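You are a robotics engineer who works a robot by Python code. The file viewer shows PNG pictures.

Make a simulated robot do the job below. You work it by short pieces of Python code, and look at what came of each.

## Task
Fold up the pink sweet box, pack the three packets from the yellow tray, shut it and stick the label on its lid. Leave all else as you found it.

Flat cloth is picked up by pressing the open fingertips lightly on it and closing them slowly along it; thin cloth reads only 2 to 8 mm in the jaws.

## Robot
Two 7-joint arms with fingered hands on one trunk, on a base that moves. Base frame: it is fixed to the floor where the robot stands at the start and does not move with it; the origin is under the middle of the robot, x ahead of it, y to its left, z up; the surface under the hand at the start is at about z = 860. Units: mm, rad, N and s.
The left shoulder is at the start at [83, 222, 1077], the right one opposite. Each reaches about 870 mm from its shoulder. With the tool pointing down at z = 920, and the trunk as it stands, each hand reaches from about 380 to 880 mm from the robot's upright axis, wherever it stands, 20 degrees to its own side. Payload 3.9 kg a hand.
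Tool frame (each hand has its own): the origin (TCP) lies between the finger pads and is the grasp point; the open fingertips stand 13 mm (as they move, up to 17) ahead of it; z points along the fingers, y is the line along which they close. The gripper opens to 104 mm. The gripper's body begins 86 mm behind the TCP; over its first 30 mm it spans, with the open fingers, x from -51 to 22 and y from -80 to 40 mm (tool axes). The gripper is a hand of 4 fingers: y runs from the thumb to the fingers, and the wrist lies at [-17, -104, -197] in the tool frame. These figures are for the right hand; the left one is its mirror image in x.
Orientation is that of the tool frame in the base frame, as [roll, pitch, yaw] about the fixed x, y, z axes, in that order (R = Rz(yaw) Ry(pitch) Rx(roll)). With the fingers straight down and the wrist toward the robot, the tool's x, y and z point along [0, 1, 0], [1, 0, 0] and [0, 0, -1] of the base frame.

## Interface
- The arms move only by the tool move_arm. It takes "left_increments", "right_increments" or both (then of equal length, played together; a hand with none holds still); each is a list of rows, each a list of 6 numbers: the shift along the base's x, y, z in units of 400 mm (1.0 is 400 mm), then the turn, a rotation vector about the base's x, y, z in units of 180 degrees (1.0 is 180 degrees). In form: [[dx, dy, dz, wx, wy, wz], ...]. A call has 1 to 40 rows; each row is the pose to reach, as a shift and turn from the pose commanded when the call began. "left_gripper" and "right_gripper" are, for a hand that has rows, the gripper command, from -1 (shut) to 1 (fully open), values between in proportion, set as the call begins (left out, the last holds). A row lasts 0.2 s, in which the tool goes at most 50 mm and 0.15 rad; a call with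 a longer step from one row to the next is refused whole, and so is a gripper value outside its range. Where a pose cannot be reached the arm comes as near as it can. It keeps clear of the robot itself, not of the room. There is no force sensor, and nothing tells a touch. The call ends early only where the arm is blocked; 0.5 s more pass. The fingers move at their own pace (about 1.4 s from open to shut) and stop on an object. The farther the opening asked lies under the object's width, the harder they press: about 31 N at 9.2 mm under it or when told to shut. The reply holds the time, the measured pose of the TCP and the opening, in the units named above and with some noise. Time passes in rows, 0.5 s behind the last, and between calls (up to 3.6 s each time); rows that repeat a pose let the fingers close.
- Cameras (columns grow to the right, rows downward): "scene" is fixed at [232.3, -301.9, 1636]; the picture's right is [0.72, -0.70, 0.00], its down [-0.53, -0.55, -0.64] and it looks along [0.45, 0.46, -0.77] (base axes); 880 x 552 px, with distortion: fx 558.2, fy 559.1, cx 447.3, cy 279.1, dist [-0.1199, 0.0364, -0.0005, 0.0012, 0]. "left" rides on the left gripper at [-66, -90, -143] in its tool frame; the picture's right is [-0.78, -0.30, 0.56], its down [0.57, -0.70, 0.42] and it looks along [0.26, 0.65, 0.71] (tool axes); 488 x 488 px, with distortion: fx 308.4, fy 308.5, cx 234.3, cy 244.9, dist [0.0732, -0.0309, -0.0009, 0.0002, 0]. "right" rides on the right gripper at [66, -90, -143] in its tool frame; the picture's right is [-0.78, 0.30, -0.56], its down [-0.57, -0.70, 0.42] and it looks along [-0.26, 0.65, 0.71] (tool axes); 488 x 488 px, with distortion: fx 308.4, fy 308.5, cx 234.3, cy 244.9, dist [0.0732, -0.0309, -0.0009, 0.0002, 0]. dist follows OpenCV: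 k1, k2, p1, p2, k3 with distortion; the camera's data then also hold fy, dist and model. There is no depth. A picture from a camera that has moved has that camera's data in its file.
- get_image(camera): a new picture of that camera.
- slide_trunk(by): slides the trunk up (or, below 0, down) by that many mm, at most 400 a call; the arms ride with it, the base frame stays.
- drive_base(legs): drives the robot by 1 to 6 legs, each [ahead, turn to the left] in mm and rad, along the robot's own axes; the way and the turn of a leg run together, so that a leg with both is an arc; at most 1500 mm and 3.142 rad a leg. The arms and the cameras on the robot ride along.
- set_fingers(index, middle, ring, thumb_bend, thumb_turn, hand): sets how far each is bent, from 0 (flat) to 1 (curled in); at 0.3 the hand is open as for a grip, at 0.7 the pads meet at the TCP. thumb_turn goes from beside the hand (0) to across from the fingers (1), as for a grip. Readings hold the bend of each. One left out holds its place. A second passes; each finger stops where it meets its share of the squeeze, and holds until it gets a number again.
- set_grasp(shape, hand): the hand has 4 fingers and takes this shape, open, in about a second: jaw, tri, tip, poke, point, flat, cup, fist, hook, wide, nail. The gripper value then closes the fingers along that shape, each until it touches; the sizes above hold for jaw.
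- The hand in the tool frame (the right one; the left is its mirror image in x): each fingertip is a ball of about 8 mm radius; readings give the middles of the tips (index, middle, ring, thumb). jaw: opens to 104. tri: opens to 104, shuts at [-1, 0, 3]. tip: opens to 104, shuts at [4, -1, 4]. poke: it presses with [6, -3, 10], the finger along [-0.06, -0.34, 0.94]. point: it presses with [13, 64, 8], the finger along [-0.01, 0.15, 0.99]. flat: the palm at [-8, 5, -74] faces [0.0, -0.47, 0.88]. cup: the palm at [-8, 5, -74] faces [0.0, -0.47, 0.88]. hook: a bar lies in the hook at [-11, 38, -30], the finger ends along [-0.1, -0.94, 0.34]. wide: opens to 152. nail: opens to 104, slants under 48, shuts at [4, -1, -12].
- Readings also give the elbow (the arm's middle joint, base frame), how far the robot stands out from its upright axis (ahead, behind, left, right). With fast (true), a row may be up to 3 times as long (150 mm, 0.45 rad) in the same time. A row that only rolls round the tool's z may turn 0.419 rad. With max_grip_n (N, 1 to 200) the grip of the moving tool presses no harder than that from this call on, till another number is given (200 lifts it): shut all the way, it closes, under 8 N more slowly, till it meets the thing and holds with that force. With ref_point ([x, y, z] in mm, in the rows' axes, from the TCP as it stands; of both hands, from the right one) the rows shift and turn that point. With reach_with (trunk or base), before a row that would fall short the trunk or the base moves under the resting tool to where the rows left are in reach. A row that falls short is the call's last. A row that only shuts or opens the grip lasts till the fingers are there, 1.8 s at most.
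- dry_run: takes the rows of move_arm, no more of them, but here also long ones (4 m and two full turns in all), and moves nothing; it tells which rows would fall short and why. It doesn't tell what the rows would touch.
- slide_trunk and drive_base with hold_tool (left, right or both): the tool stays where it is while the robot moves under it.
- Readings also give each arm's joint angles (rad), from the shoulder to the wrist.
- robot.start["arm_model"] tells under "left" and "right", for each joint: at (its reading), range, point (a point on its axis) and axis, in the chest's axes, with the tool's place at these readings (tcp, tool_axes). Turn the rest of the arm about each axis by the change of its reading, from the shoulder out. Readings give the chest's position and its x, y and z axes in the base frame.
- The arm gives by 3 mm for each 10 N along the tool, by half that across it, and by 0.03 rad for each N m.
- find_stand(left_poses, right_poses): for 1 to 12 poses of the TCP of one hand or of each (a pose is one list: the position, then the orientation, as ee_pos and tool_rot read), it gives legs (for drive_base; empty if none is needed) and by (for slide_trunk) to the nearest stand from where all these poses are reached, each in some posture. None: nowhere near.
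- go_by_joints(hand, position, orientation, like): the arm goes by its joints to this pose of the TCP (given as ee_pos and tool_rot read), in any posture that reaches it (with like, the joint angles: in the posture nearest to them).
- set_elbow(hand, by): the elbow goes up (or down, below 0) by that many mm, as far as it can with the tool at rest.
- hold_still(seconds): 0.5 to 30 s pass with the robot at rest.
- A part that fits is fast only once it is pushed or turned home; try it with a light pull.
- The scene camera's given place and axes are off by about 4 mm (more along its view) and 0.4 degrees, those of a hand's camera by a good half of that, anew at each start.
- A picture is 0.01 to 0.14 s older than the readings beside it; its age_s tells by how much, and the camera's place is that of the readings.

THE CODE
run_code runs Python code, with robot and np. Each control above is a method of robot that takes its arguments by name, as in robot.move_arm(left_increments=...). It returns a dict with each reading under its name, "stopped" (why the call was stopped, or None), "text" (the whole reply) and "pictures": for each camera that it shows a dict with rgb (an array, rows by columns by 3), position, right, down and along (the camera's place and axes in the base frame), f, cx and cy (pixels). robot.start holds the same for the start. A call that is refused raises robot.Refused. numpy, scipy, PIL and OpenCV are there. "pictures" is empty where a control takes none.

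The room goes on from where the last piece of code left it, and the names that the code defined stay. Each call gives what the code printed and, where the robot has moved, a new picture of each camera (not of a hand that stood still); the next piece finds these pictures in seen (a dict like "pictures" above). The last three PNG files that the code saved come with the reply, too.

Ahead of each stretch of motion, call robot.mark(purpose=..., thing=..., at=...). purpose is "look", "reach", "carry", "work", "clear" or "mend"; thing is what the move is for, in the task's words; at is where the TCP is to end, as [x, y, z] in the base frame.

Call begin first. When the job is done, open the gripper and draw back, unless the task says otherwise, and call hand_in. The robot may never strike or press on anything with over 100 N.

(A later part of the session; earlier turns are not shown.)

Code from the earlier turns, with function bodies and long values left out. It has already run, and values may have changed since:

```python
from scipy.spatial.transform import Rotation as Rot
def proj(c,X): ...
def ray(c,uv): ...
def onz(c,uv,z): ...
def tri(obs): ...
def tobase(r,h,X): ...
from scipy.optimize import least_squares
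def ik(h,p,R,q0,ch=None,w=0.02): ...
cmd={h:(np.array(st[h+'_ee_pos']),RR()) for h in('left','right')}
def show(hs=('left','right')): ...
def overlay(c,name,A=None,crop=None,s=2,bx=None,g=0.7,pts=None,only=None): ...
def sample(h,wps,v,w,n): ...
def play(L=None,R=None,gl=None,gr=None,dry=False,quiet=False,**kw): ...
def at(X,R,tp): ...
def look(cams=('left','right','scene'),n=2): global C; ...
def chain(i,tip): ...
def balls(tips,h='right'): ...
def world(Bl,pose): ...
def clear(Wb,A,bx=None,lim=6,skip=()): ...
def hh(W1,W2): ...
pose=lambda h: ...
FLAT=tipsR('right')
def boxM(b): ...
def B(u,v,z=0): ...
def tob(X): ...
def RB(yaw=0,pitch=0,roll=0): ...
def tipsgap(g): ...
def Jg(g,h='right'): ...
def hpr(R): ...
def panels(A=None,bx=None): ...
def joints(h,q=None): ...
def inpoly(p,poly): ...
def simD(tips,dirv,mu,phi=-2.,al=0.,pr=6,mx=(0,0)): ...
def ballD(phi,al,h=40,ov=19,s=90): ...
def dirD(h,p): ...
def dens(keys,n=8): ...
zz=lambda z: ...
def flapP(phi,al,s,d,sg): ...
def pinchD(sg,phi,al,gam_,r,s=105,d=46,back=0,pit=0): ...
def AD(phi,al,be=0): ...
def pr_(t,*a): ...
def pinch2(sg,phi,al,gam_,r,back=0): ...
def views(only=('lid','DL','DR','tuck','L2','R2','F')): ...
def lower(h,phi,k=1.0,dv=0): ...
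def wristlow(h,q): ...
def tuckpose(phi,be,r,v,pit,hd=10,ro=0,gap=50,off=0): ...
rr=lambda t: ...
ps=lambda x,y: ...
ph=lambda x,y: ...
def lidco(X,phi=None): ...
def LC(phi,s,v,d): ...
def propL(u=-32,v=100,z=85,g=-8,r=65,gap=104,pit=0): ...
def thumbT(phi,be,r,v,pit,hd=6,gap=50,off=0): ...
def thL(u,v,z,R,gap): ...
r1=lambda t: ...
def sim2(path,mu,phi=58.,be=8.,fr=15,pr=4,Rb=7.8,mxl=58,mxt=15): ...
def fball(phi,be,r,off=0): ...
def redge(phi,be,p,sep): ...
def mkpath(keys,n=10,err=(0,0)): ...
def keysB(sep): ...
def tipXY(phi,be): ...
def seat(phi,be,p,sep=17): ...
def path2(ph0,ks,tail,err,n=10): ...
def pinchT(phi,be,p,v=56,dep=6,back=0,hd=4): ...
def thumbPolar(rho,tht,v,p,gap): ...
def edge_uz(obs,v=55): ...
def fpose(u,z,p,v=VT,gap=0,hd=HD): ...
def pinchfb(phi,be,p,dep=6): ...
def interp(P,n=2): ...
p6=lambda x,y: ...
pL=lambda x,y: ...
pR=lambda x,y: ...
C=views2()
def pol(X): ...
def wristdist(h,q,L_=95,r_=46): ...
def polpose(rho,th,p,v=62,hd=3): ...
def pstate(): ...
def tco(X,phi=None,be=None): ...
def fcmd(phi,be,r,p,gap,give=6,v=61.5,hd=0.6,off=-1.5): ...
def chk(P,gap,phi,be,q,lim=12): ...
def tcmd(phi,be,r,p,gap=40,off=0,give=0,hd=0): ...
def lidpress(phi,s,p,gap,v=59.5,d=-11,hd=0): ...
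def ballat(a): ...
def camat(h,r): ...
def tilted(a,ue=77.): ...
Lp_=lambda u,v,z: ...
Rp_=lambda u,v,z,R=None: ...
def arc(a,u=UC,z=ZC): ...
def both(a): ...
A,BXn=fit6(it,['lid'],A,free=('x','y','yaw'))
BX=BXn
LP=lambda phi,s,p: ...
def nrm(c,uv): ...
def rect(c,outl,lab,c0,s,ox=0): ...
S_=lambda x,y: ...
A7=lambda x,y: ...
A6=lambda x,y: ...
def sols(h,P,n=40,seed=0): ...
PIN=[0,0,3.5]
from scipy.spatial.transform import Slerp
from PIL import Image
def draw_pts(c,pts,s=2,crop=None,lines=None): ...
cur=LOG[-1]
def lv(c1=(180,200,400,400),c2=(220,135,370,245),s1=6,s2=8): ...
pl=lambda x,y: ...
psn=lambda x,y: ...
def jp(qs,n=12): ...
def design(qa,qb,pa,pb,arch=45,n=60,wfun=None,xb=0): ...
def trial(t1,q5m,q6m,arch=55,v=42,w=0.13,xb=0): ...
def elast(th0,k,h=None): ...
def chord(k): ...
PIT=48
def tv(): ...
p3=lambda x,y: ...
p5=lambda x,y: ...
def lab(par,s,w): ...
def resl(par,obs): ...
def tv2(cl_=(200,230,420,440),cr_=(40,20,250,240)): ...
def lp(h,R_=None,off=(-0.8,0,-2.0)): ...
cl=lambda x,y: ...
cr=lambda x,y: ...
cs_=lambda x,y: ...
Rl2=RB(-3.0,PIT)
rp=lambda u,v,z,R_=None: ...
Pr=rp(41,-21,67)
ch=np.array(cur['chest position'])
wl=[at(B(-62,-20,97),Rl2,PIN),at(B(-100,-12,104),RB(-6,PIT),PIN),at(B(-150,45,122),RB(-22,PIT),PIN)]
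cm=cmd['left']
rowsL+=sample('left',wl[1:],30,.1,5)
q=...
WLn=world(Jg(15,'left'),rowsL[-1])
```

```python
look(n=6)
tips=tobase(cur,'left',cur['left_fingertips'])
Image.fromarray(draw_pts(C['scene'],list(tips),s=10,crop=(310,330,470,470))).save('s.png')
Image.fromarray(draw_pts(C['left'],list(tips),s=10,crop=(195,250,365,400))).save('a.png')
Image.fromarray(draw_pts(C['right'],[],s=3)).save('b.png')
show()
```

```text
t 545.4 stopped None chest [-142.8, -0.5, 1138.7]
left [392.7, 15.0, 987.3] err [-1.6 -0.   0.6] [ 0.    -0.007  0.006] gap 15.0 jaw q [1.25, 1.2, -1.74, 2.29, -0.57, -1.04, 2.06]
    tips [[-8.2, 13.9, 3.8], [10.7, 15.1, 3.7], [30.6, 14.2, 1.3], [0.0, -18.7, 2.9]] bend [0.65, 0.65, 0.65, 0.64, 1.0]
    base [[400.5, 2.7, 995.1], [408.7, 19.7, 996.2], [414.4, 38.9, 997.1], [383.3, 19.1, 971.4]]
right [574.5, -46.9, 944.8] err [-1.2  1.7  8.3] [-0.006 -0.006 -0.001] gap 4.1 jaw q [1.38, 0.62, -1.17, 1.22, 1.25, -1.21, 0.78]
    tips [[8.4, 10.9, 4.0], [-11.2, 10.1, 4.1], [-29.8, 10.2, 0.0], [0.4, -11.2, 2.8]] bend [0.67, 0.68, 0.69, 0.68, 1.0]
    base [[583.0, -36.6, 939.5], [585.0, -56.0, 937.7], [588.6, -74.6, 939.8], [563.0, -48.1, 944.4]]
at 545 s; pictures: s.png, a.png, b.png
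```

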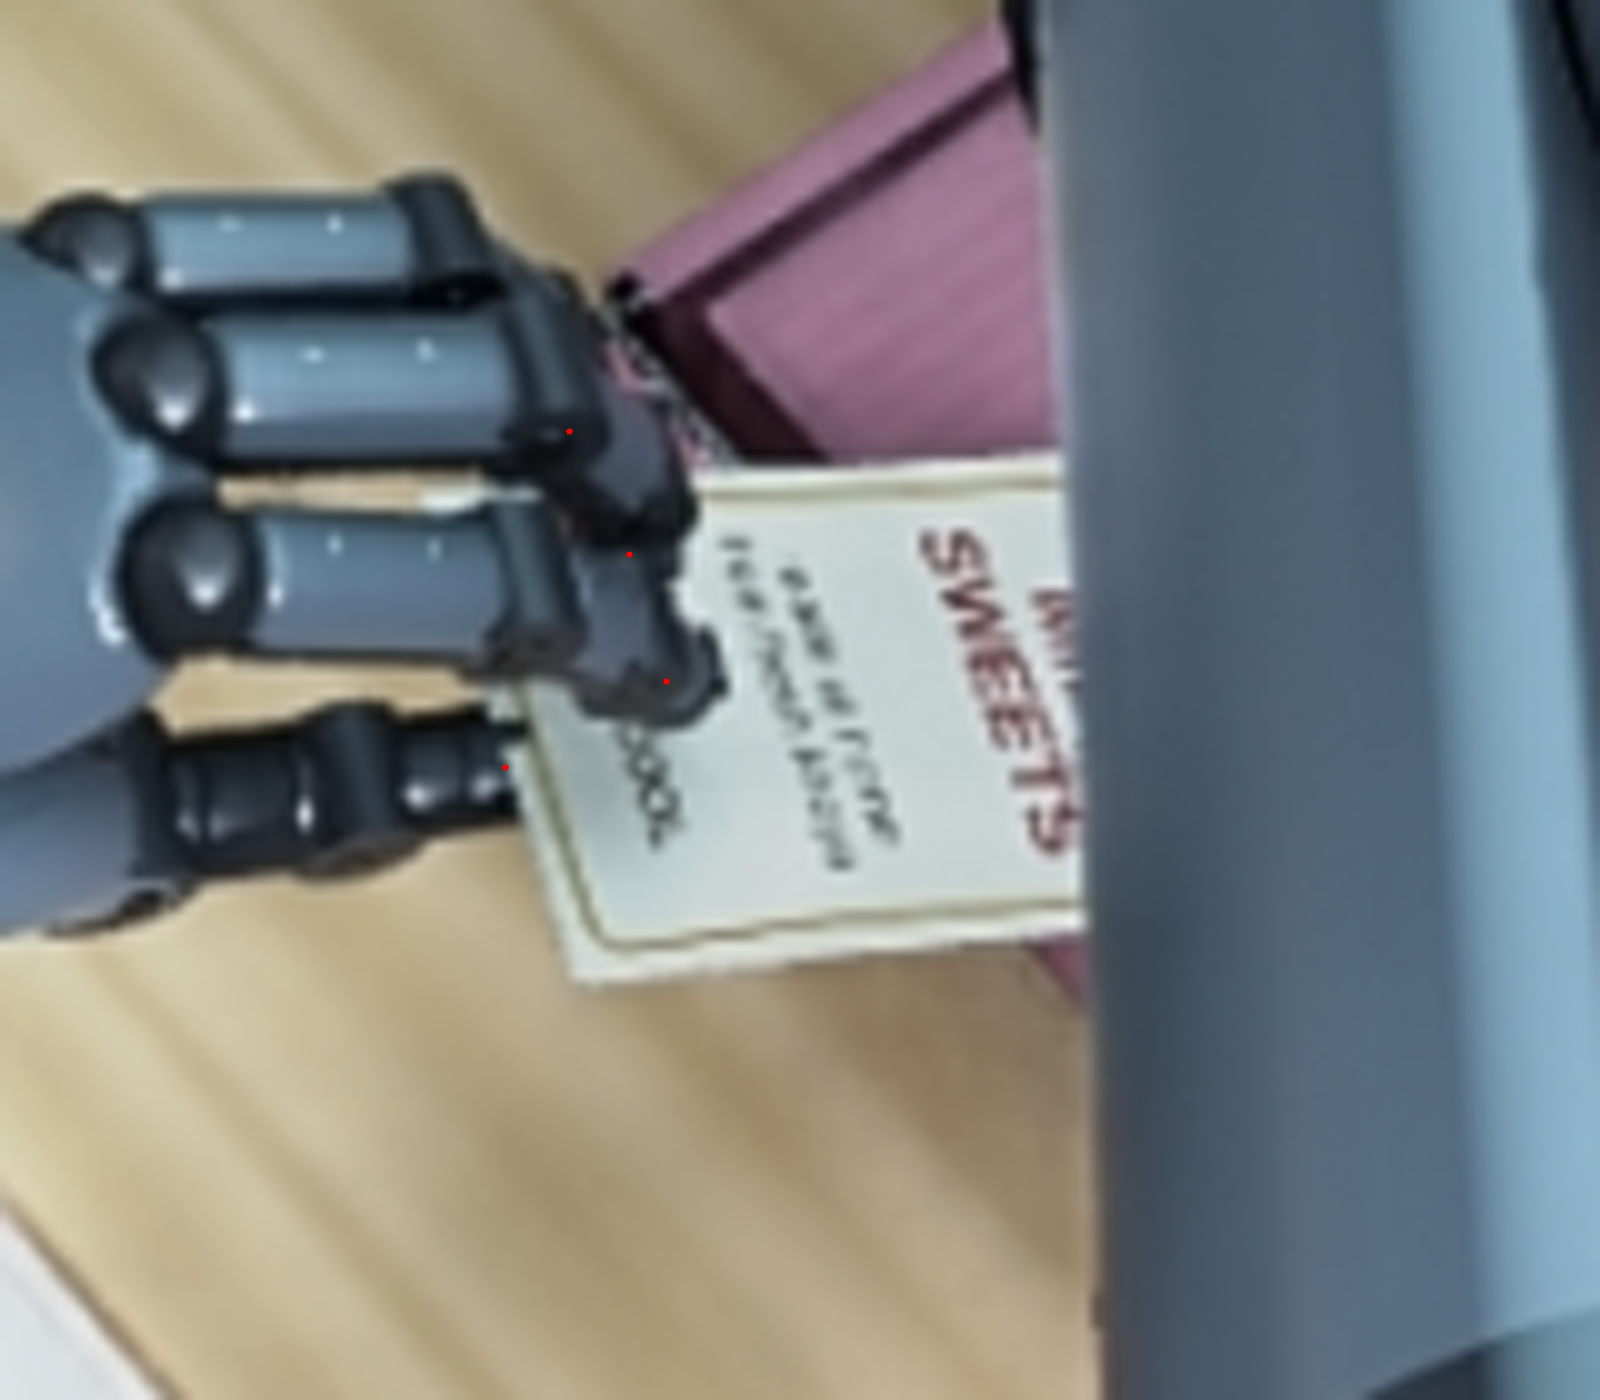

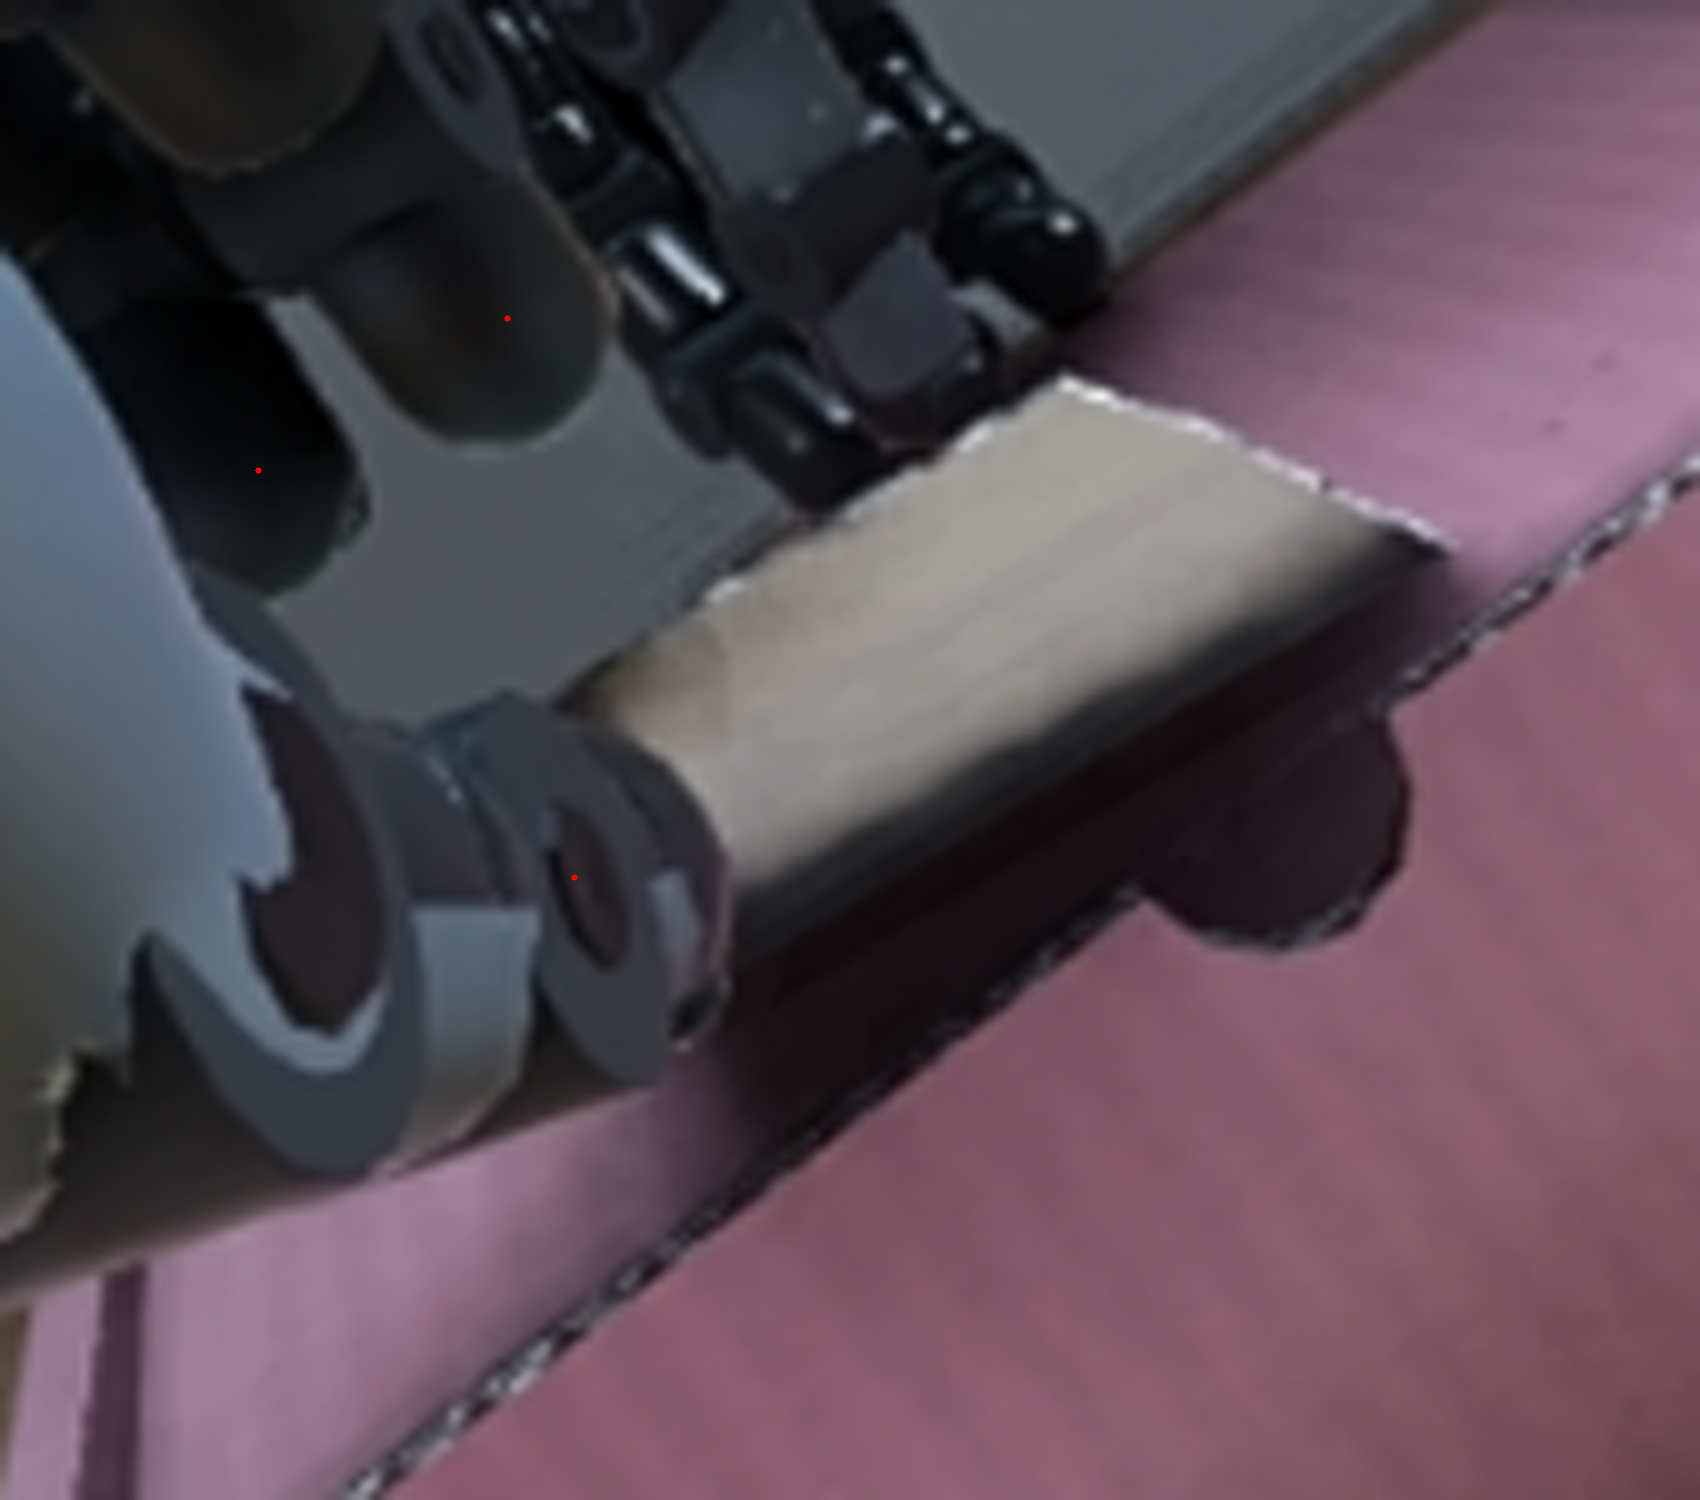

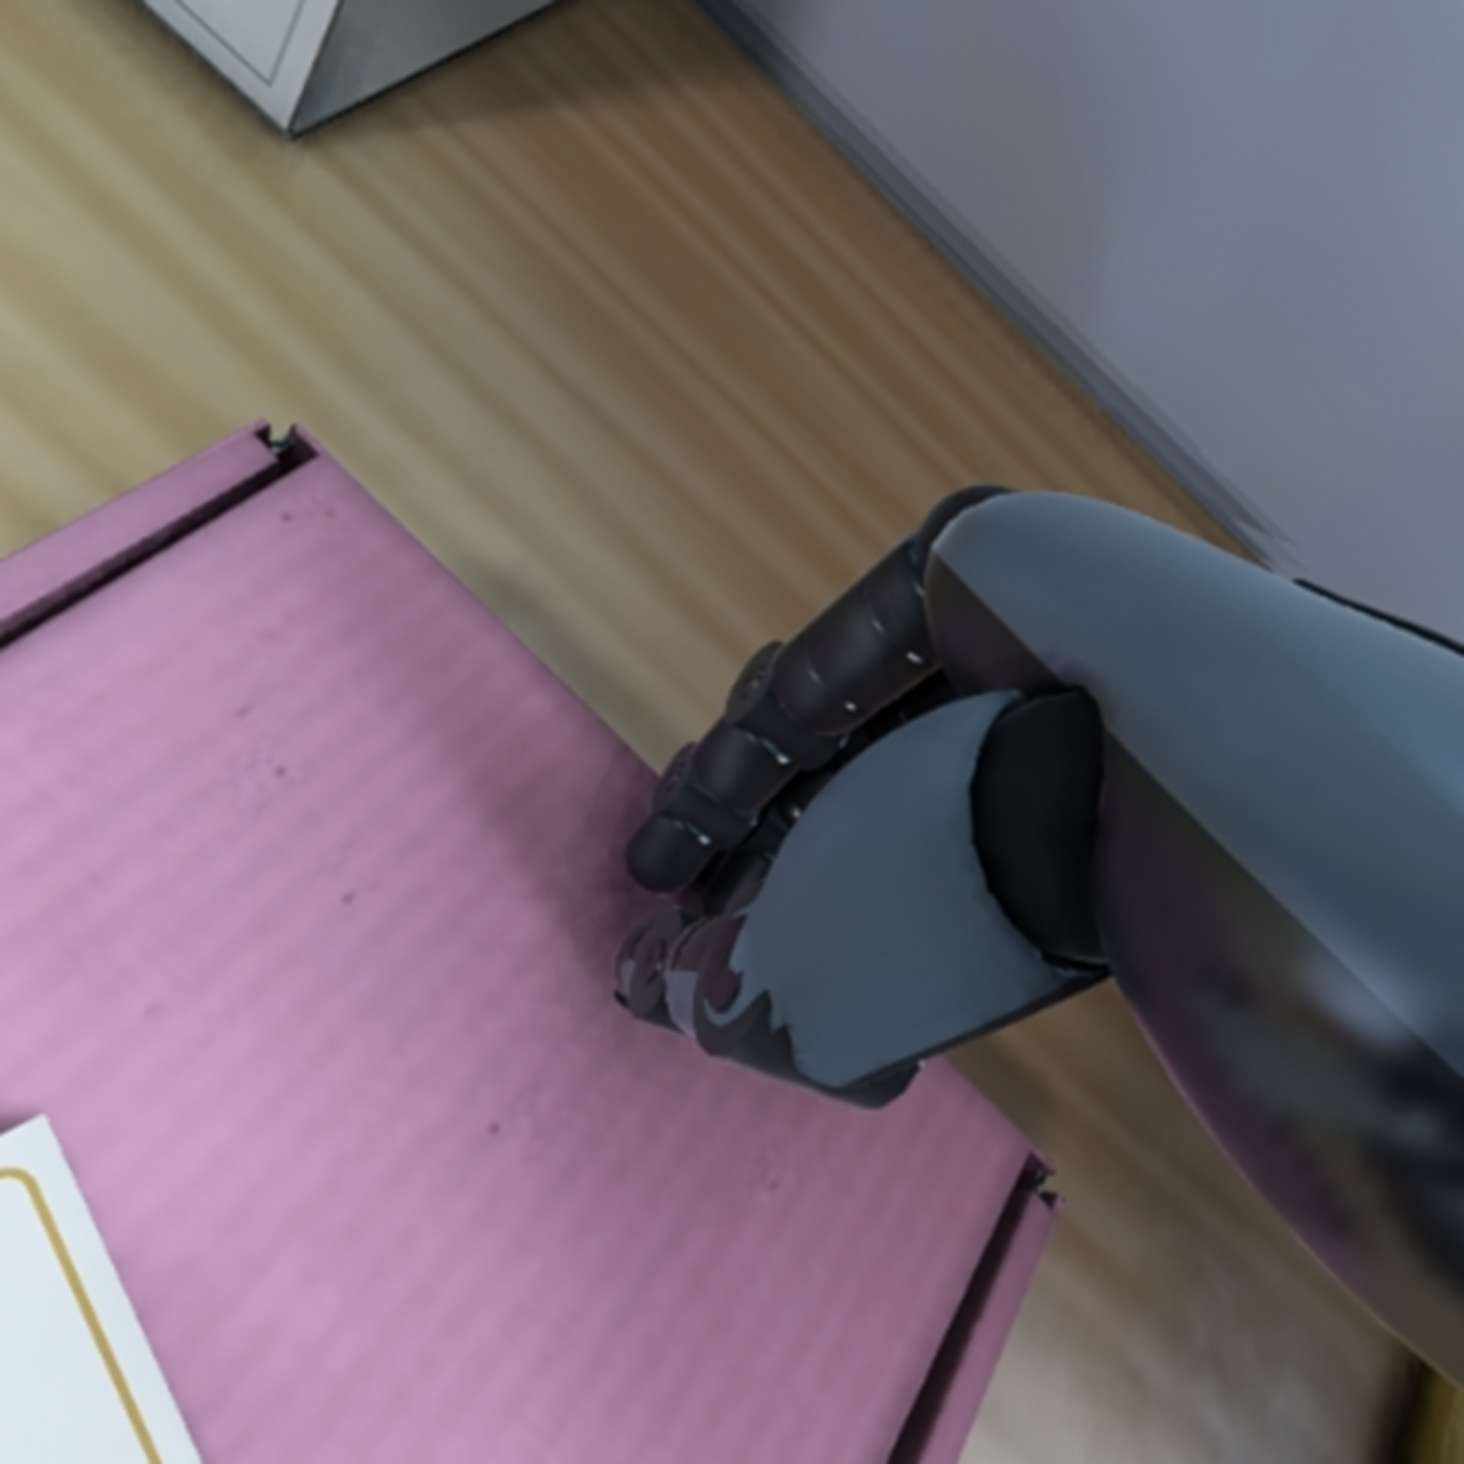

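```python
cl=lambda x,y:((x+.5)/10-.5+195,(y+.5)/10-.5+250); cs_=lambda x,y:((x+.5)/10-.5+310,(y+.5)/10-.5+330)
NR_,e=tri([(C['left'],cl(1065,378)),(C['scene'],cs_(582,992))]); print('NR',NR_.round(1),e)
def onray(c,uv,X0,dist):
    d=ray(c,uv)[0]; o=c['position']; b=d@(o-X0); disc=b*b-((o-X0)@(o-X0)-dist**2)
    return [o+d*(-b+sg*np.sqrt(max(disc,0))) for sg in(-1,1)]
print('NL',np.round(onray(C['scene'],cs_(420,498),NR_,76.5),1))
print('FR',np.round(onray(C['left'],cl(1460,552),NR_,114),1))
print('FL',onz(C['right'],p3(46,1113),929).round(1),'far edge pt',onz(C['right'],p3(203,1463),929).round(1))
# near edge: points seen in both views -> intersect planes
def plane(c,uvs):
    d=ray(c,uvs); n=np.cross(d[0],d[1]); n/=np.linalg.norm(n); return n,n@c['position']
n1,d1=plane(C['left'],[cl(1065,378),cl(560,700)]); n2,d2=plane(C['scene'],[cs_(582,992),cs_(492,700)])
dirn=np.cross(n1,n2); dirn/=np.linalg.norm(dirn); dirn*=np.sign(dirn[1]); print('near edge dir',dirn)
th=tips[3]; t=(th-NR_)@dirn; foot=NR_+t*dirn; print('thumb',th,'foot',foot.round(1),'t',t,'dist',np.linalg.norm(foot-th),(foot-th).round(1))
```

```text
NR [368.9 -15.5 979. ] [0.5, 0.5]
NL [[ 381.2   17.6 1046.9]
 [ 398.7   55.   978.2]]
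FR [[259.3   7.9 999.8]
 [462.3 -54.7 926.8]]
FL [[493.8  15.  929. ]] far edge pt [[472. -35. 929.]]
near edge dir [0.4046119  0.91447466 0.00502994]
thumb [383.29563627  19.11476699 971.40262174] foot [384.   18.7 979.2] t 37.43148966958317 dist 7.866293537416957 [ 0.7 -0.4  7.8]
at 545 s; pictures: none, as the robot has not moved
```

```python
BX0=dict(BX)
P_=panels(A,BX)
for k in('lid','L2','R2','F','B','R1'): print(k,tob(P_[k]).tolist())
overlay(C['scene'],'s.png',A,crop=(330,280,600,500),s=6,only=('lid','L2','R2','F','R1'))
overlay(C['right'],'b.png',A,s=3,only=('lid','L2','R2','F','R1'))
overlay(C['left'],'a.png',A,s=3,only=('lid','L2','R2','F','R1'))
```

```text
lid [[76.5, -102.8, 68.4], [76.5, 102.8, 68.4], [-69.5, 102.8, 68.4], [-69.5, -102.8, 68.4]]
L2 [[-71.2, 116.6, 69.0], [-71.2, 110.1, 69.1], [71.2, 110.1, 69.1], [71.2, 116.6, 69.0]]
R2 [[-71.2, -115.4, 69.0], [-71.2, -108.9, 69.0], [71.2, -108.9, 69.0], [71.2, -115.4, 69.0]]
F [[-73.7, -111.6, 0.0], [-73.7, 111.6, 0.0], [-76.8, 111.6, 67.4], [-76.8, 10.0, 67.4], [-76.4, 7.0, 60.4], [-76.3, -0.0, 57.4], [-76.4, -7.0, 60.4], [-76.8, -10.0, 67.4], [-76.8, -111.6, 67.4]]
B [[73.7, -111.6, 0.0], [73.7, 111.6, 0.0], [76.5, 111.6, 68.4], [76.5, -111.6, 68.4]]
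R1 [[-74.4, -115.4, 0.0], [-74.4, -115.4, 69.0], [74.4, -115.4, 69.0], [74.4, -115.4, 0.0]]
at 545 s; pictures: s.png, b.png, a.png
```

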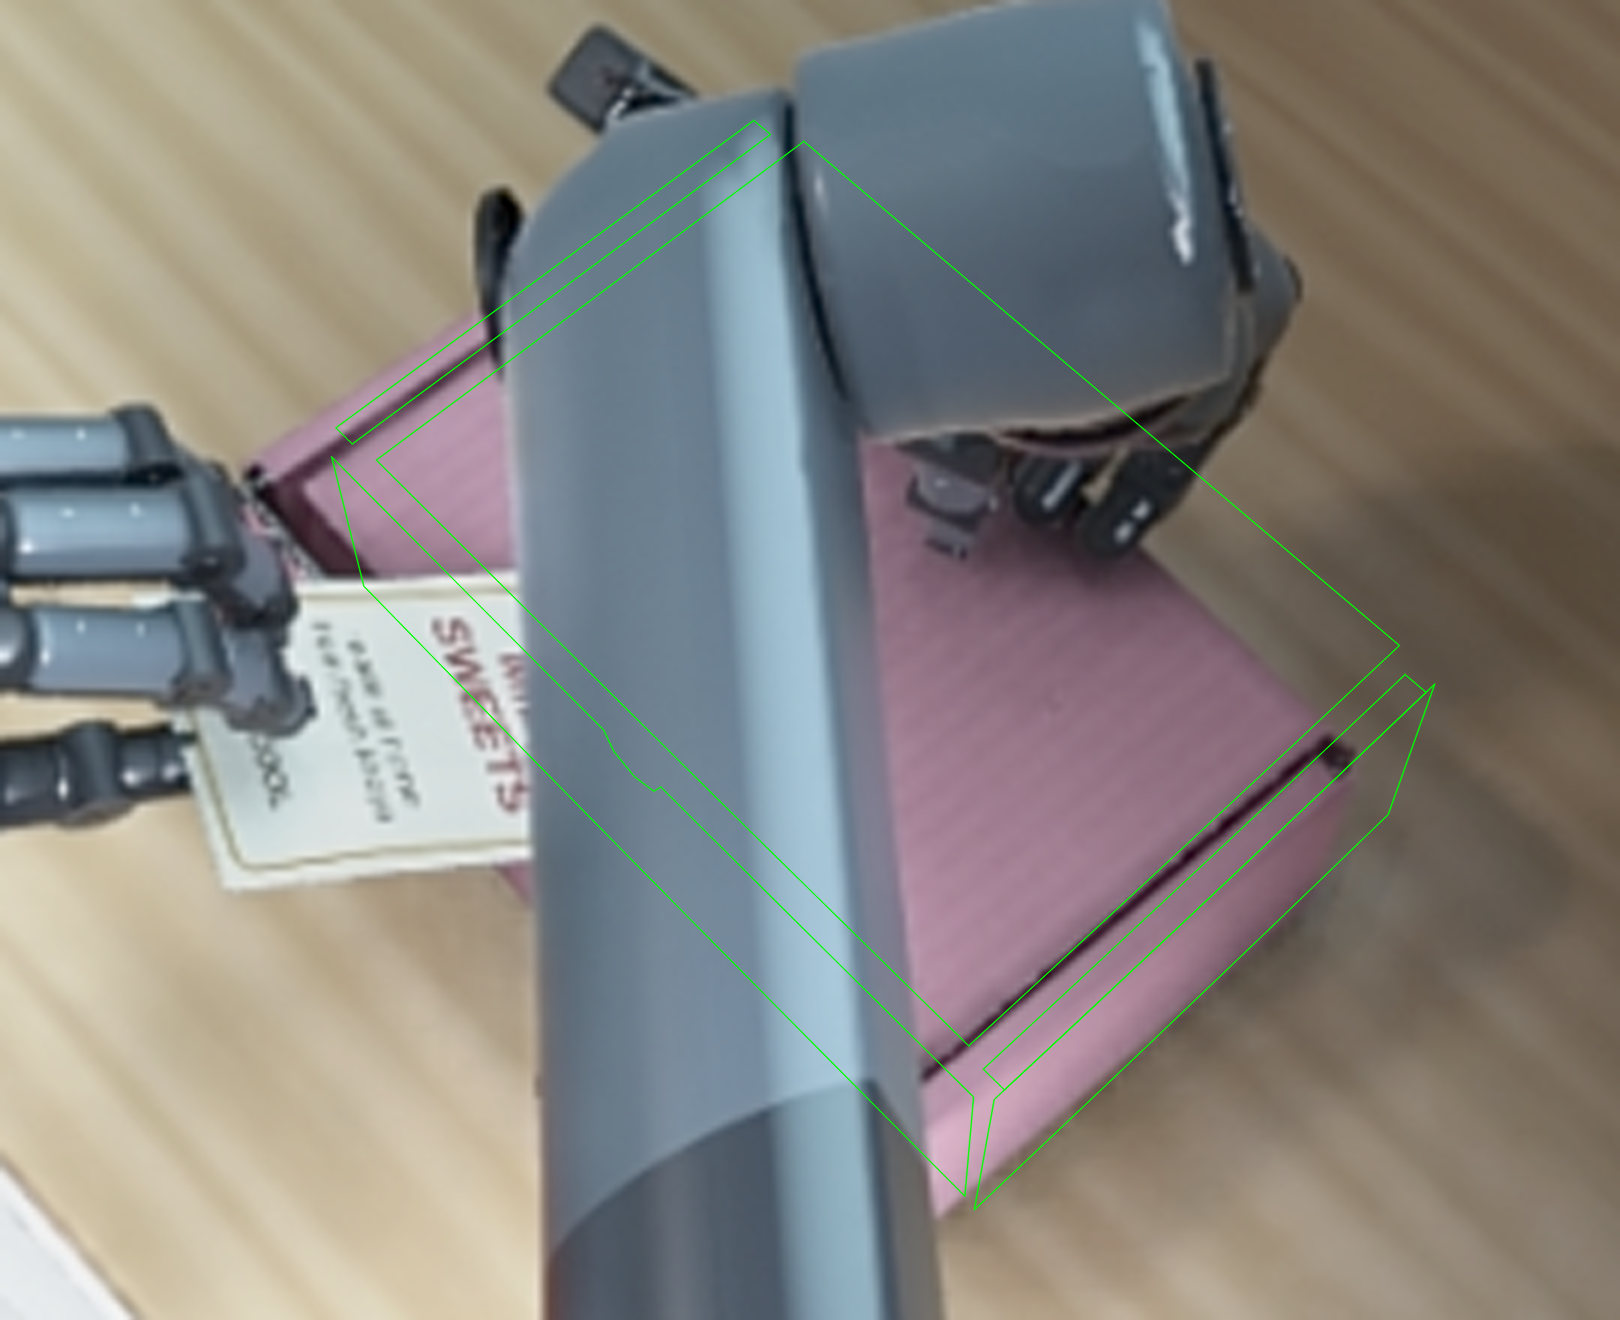

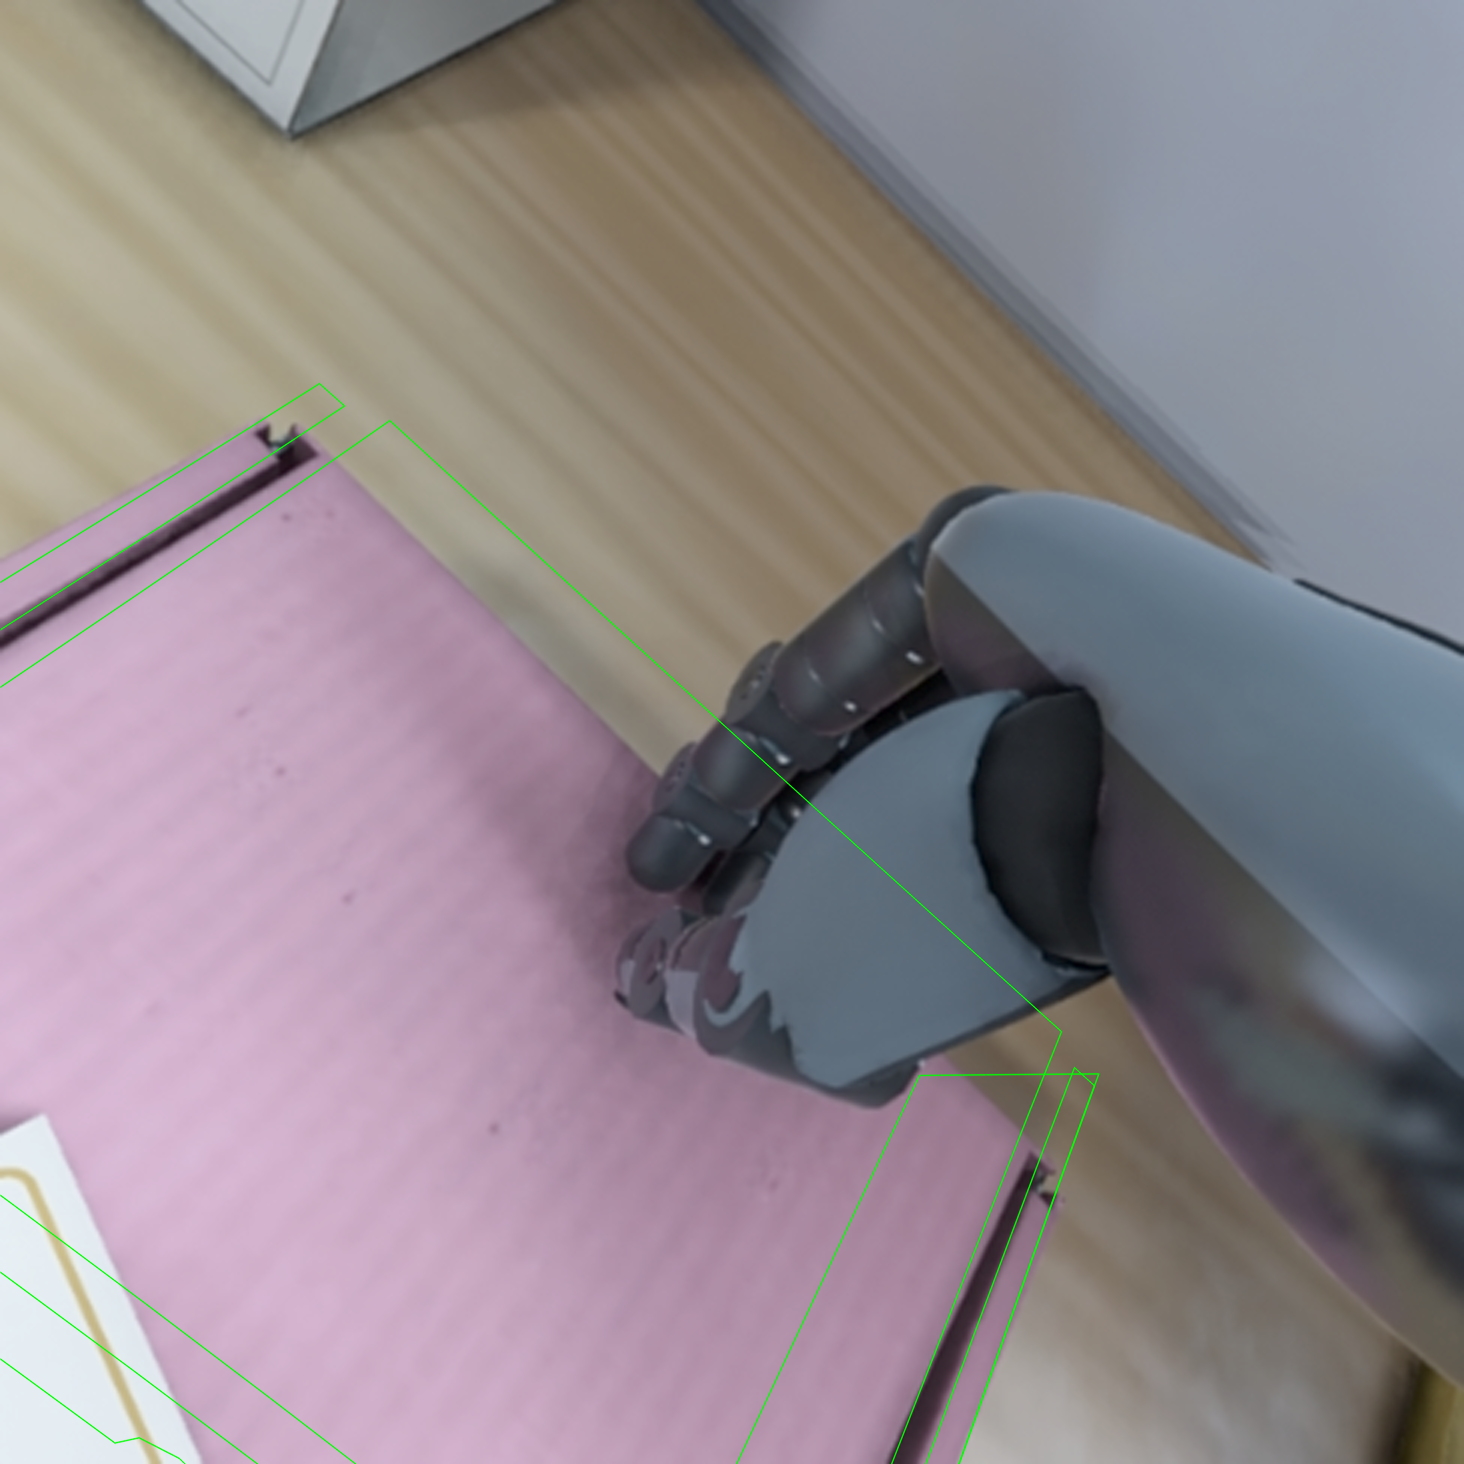

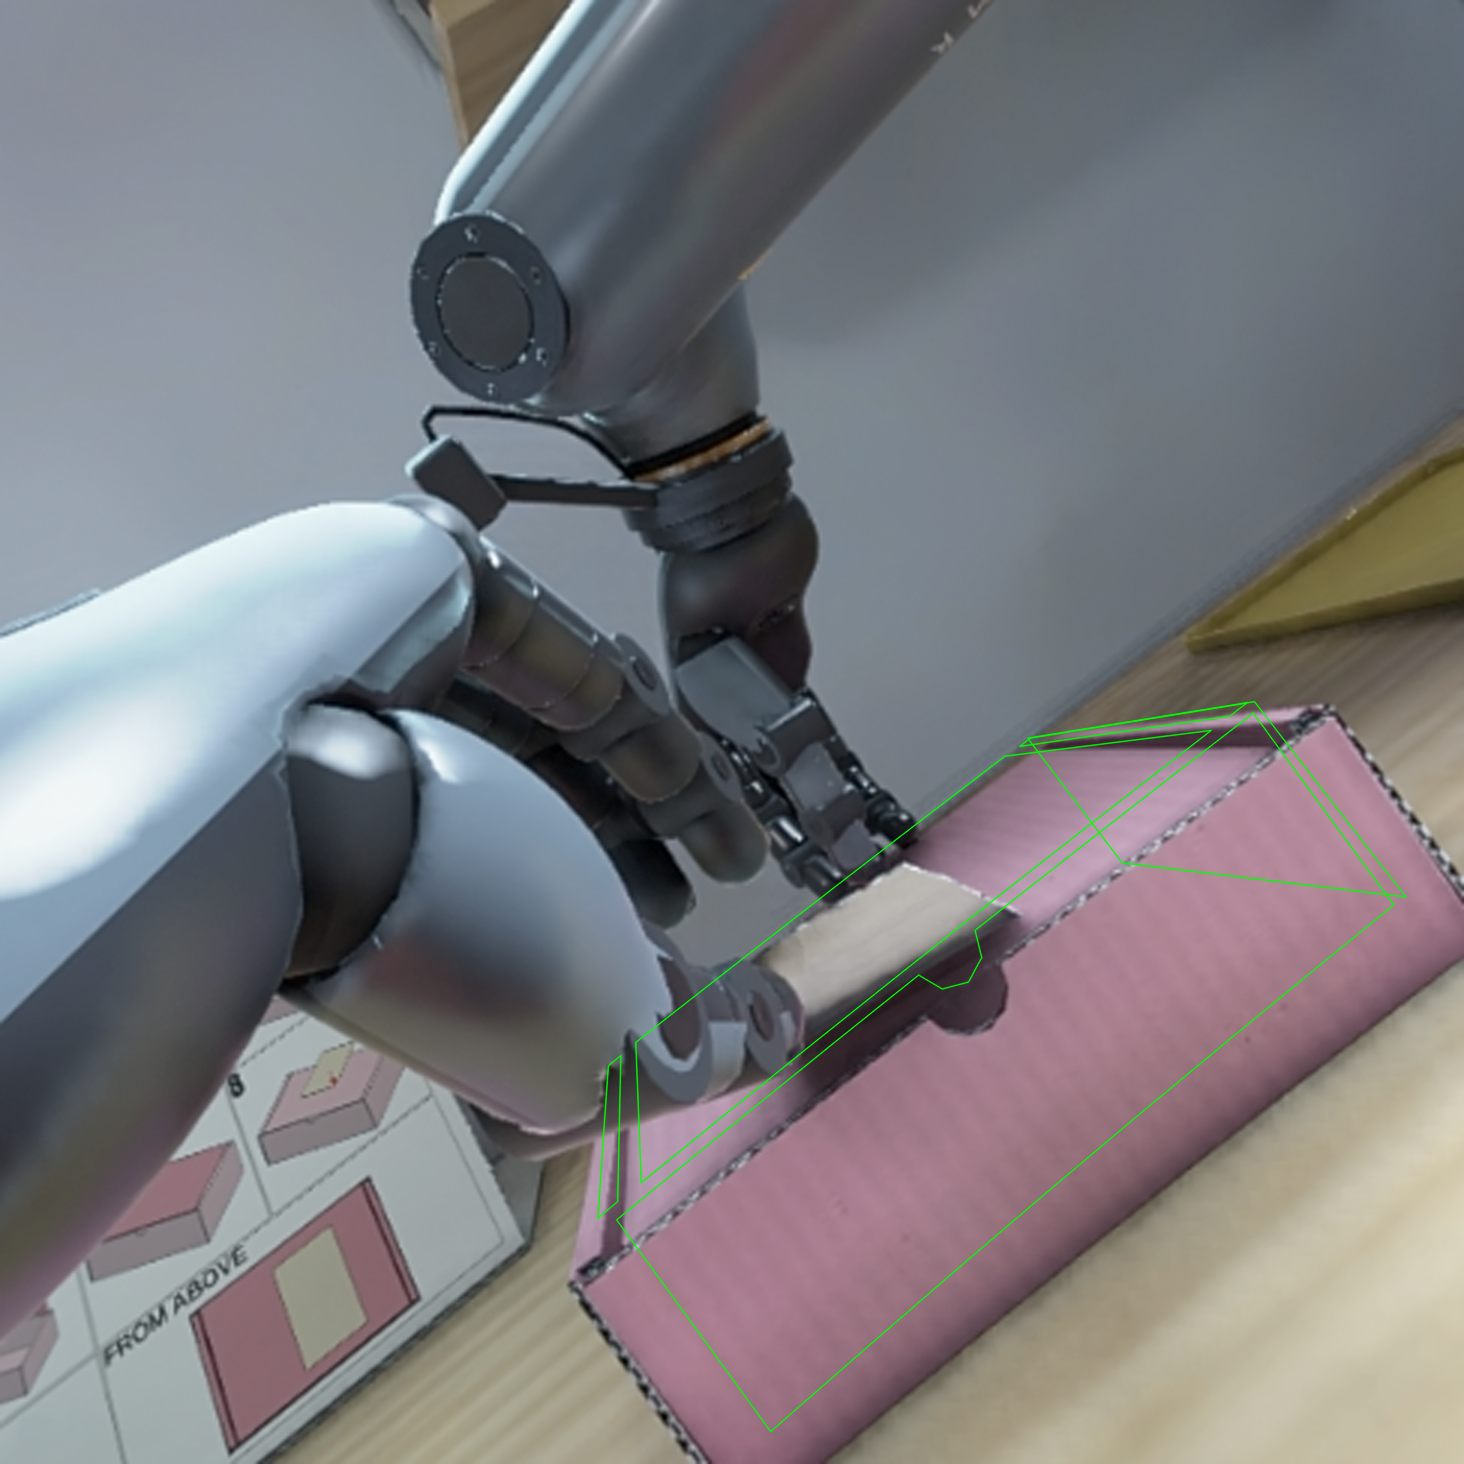

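```python
p6=lambda x,y:((x+.5)/6-.5+330,(y+.5)/6-.5+280)
def fitbox(items,show_=True):
    def f(x):
        b=dict(BX); b.update(x=x[0],y=x[1],yaw=x[2]); M,t=boxM(b)
        return np.concatenate([proj(c,M@np.array(P,float)+t)[0]-np.array(uv) for c,P,uv in items])
    s=least_squares(f,[BX['x'],BX['y'],BX['yaw']],loss='soft_l1'); b=dict(BX); b.update(x=float(s.x[0]),y=float(s.x[1]),yaw=float(s.x[2]))
    print(s.x.round(1),f(s.x).reshape(-1,2).round(1).tolist()); return b
items=[(C['right'],(76,103,69.5),p3(318,453)),(C['right'],(76,-103,69.5),p3(1030,1152)),(C['scene'],(76,-103,69.5),p6(1328,733)),(C['scene'],(-69,103,65),p6(303,487)),(C['left'],(-79,-112,67.4),p3(1330,710)),(C['left'],(-79,112,67.4),p3(570,1286))]
BX=fitbox(items); print(BX0)
X,e=tri([(C['right'],p3(1030,1152)),(C['scene'],p6(1328,733))]); print(tob(X),e)
print('thumb',tob(tips[3]),'NR',tob(NR_),'FL',tob(onz(C['right'],p3(46,1113),928)),'right tips',tob(tobase(cur,'right',cur['right_fingertips'])))
```

```text
[520.3 -30.8  -4.8] [[0.7, 4.7], [-4.2, 0.2], [-2.3, -1.4], [-0.8, 0.7], [-3.1, 2.8], [5.3, -0.6]]
{'x': 545.2388047088825, 'y': -35.41654109837206, 'z': 862.4, 'yaw': -1.6929343939359751, 'pitch': 0.0, 'roll': 0.0}
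[[  78.1 -106.3   68.5]] [0.6, 0.6]
thumb [[-140.7   38.2  109. ]] NR [[-152.1    2.5  116.6]] FL [[-30.3  43.5  65.6]] right tips [[ 63.   -0.5  77.1]
 [ 66.6 -19.7  75.3]
 [ 71.8 -37.9  77.4]
 [ 44.1 -13.7  82. ]]
at 545 s; pictures: none, as the robot has not moved
```

```python
ch=np.array(cur['chest position']); qr=np.array(cur['right_joint angles'])
BF=balls(FLAT,'right')
Lfin=at(B(-44,-20,95),RB(-2,PIT),PIN); WLf0=world(Jg(0,'left'),Lfin); WLf=world(Jg(14,'left'),Lfin)
def fp(u,v,z,hd=90,pt=17,rl=0): return at(B(u,v,z),RB(hd,pt,rl),FLAT[1])
for hd,pt in[(90,17),(90,20),(80,17),(100,17),(90,12)]:
    P_=fp(25,-12,76,hd,pt); S=sols('right',P_,n=10); q,e1,e2=ik('right',*P_,qr,ch)
    print(hd,pt,q.round(2),round(e1,1),joints('right',q)[1][[3,5]].round().tolist(),wristlow('right',q)[0])
    print('    ',tob(FLAT@P_[1].T+P_[0]).tolist(),hh(WLf,world(BF,P_)),clear(world(BF,P_),A,lim=12))
for g in (104,70,4): 
    J=chain(1,tipsgap(g)[1]); d=J[3]-J[2]; print(g,(d/np.linalg.norm(d)).round(2))
```

```text
90 17 [ 0.94  0.68 -0.53  1.11  1.82 -1.36 -1.15] 0.0 [[180.0, -352.0, 1042.0], [529.0, -299.0, 1049.0]] 97.9
     [[-1.8, -24.0, 77.2], [25.0, -12.0, 76.0], [53.0, -22.8, 78.6], [-27.7, -68.3, 88.2]] ('indexT', 'index2', 23.3) {'lid': ('middleT', -1.7)}
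90 20 [ 0.92  0.66 -0.49  1.09  1.84 -1.36 -1.19] 0.0 [[179.0, -349.0, 1035.0], [528.0, -304.0, 1035.0]] 82.1
     [[-1.8, -24.0, 76.6], [25.0, -12.0, 76.0], [53.0, -23.0, 78.1], [-27.7, -68.9, 85.2]] ('indexT', 'index2', 24.2) {'lid': ('middleT', -1.7), 'R1': ('thumb1', 9.8), 'R2': ('thumb1', 9.4), 'R3': ('thumb1', 9.6), 'DR': ('thumb1', 9.3)}
80 17 [ 0.8   0.8  -0.55  1.42  1.77 -1.15 -0.9 ] 0.0 [[147.0, -390.0, 1027.0], [485.0, -292.0, 1049.0]] 104.9
     [[-3.5, -19.2, 77.2], [25.0, -12.0, 76.0], [50.7, -27.5, 78.6], [-36.7, -58.3, 88.2]] ('indexT', 'index1', 18.2) {'lid': ('middleT', -1.7)}
100 17 [ 1.19  0.5  -0.52  0.58  1.8  -1.58 -1.47] 0.2 [[222.0, -285.0, 1087.0], [572.0, -297.0, 1049.0]] 94.3
     [[0.7, -28.5, 77.2], [25.0, -12.0, 76.0], [54.5, -17.8, 78.6], [-17.1, -76.6, 88.2]] ('indexT', 'index2', 27.5) {'lid': ('middleT', -1.7)}
90 12 [ 0.99  0.71 -0.59  1.15  1.8  -1.36 -1.09] 0.0 [[184.0, -356.0, 1055.0], [530.0, -288.0, 1070.0]] 124.1
     [[-1.8, -23.8, 78.3], [25.0, -12.0, 76.0], [53.0, -22.6, 79.6], [-27.7, -67.0, 93.0]] ('indexT', 'index2', 21.9) {'lid': ('middleT', -1.7)}
104 [ 0.   -0.39  0.92]
70 [ 0.   -0.59  0.81]
4 [ 0.   -0.88  0.48]
at 545 s; pictures: none, as the robot has not moved
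```

```python
p,Rm=pose('left'); NT=(foot-p)@Rm; print('N tool',NT.round(1),'hand',np.round(hpr(Rm),1),'N box',tob(foot))
hcmd=hpr(cmd['left'][1])[0]; Ncmd=tob(cmd['left'][0]+cmd['left'][1]@NT)[0]; print(hcmd,Ncmd)
def npose(F,hd,zN,Lc_=113.5):
    dx=np.sqrt(Lc_**2-(zN-66.5)**2); a=np.radians(hd)
    return at(B(F[0]-dx*np.cos(a),F[1]-dx*np.sin(a),zN),RB(hd,PIT),NT)
F0=np.array([-43.,7.5]); print(tob(npose(F0,-19,116)[0]),tob(cmd['left'][0]))
rowsL=[cmd['left'],cmd['left']]; F=F0.copy(); hs=np.linspace(-19,-14.5,8)
for i,hd in enumerate(hs):
    F=F+10*np.array([np.cos(np.radians(hd)),np.sin(np.radians(hd))]); rowsL.append(npose(F,hd,116-1.6*(i+1)))
print(F)
SB=fp(25,-100,128,88,17)
c0=cmd['right']; up=(c0[0]+[0,0,32],c0[1]); midR=((c0[0]+SB[0])/2+[0,0,22],Slerp([0,1],Rot.from_matrix([c0[1],SB[1]]))(.45).as_matrix())
rowsR=sample('right',[up,midR,SB],30,.14,12)
prev=c0;q=qr
for i,P_ in enumerate(rowsR):
    L_=rowsL[min(i,len(rowsL)-1)]; q,e1,e2=ik('right',*P_,q,ch)
    print(i,tob(P_[0]),q.round(2),hh(world(Jg(15,'left'),L_),world(Jg(4,'right'),P_)),clear(world(Jg(4,'right'),P_),A,lim=8),tob(L_[0]+L_[1]@NT),clear(world(Jg(15,'left'),L_),A,lim=12),round(np.linalg.norm(Rot.from_matrix(P_[1]@prev[1].T).as_rotvec()),3)); prev=P_
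play(L=rowsL,R=rowsR,dry=True)
```

```text
N tool [ -0.  -12.3  -1.7] hand [-18.5  48.3   0.2] N box [[-139.9   37.9  116.8]]
-18.876846628177002 [-138.4   38.1  116.3]
[[-130.6   37.7  124. ]] [[-129.4   35.1  124.3]]
[ 33.58039654 -15.54808331]
0 [[ 56.7 -13.1 101.2]] [ 1.41  0.62 -1.15  1.21  1.28 -1.24  0.75] ('middle1', 'cam', 114.4) {} [[-138.4   38.1  116.3]] {} 0.0
1 [[ 52.9 -28.5 104.9]] [ 1.37  0.7  -1.12  1.29  1.3  -1.19  0.66] ('middle1', 'cam', 113.8) {} [[-138.4   38.1  116.3]] {} 0.103
2 [[ 48.2 -47.2 103.3]] [ 1.31  0.78 -1.08  1.37  1.34 -1.14  0.52] ('middle1', 'cam', 115.4) {} [[-130.8   37.7  114.4]] {} 0.126
3 [[ 43.5 -65.9 101.8]] [ 1.26  0.85 -1.03  1.43  1.4  -1.08  0.37] ('index1', 'cam', 123.5) {} [[-122.4   33.7  112.8]] {} 0.126
4 [[ 38.8 -84.6 100.2]] [ 1.2   0.91 -0.98  1.46  1.48 -1.05  0.19] ('index1', 'cam', 136.6) {} [[-113.9   29.8  111.2]] {} 0.126
5 [[  34.1 -103.4   98.7]] [ 1.15  0.95 -0.92  1.47  1.58 -1.03 -0.01] ('indexT', 'index2', 143.7) {} [[-105.3   25.9  109.6]] {} 0.126
6 [[  30.2 -118.8   95.5]] [ 1.1   0.97 -0.86  1.46  1.68 -1.04 -0.22] ('indexT', 'index1', 138.9) {} [[-96.7  22.2 108. ]] {} 0.126
7 [[  26.4 -134.2   92.2]] [ 1.06  0.98 -0.8   1.43  1.77 -1.07 -0.43] ('indexT', 'index1', 136.0) {} [[-88.   18.5 106.4]] {} 0.126
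8 [[  22.6 -149.5   88.9]] [ 1.02  0.98 -0.74  1.38  1.86 -1.13 -0.63] ('indexT', 'index1', 135.9) {} [[-79.2  14.9 104.8]] {} 0.126
9 [[  18.7 -164.8   85.6]] [ 0.99  0.97 -0.68  1.31  1.94 -1.21 -0.83] ('indexT', 'index1', 139.1) {} [[-70.4  11.3 103.2]] {} 0.126
10 [[  14.9 -180.1   82.3]] [ 0.98  0.95 -0.64  1.23  2.   -1.3  -1.01] ('indexT', 'index1', 151.6) {} [[-70.4  11.3 103.2]] {} 0.126
11 [[  11.1 -195.4   79. ]] [ 0.99  0.93 -0.6   1.13  2.05 -1.41 -1.18] ('indexT', 'middle1', 162.8) {} [[-70.4  11.3 103.2]] {} 0.126
every row is in reach
at 545 s; pictures: scene
```

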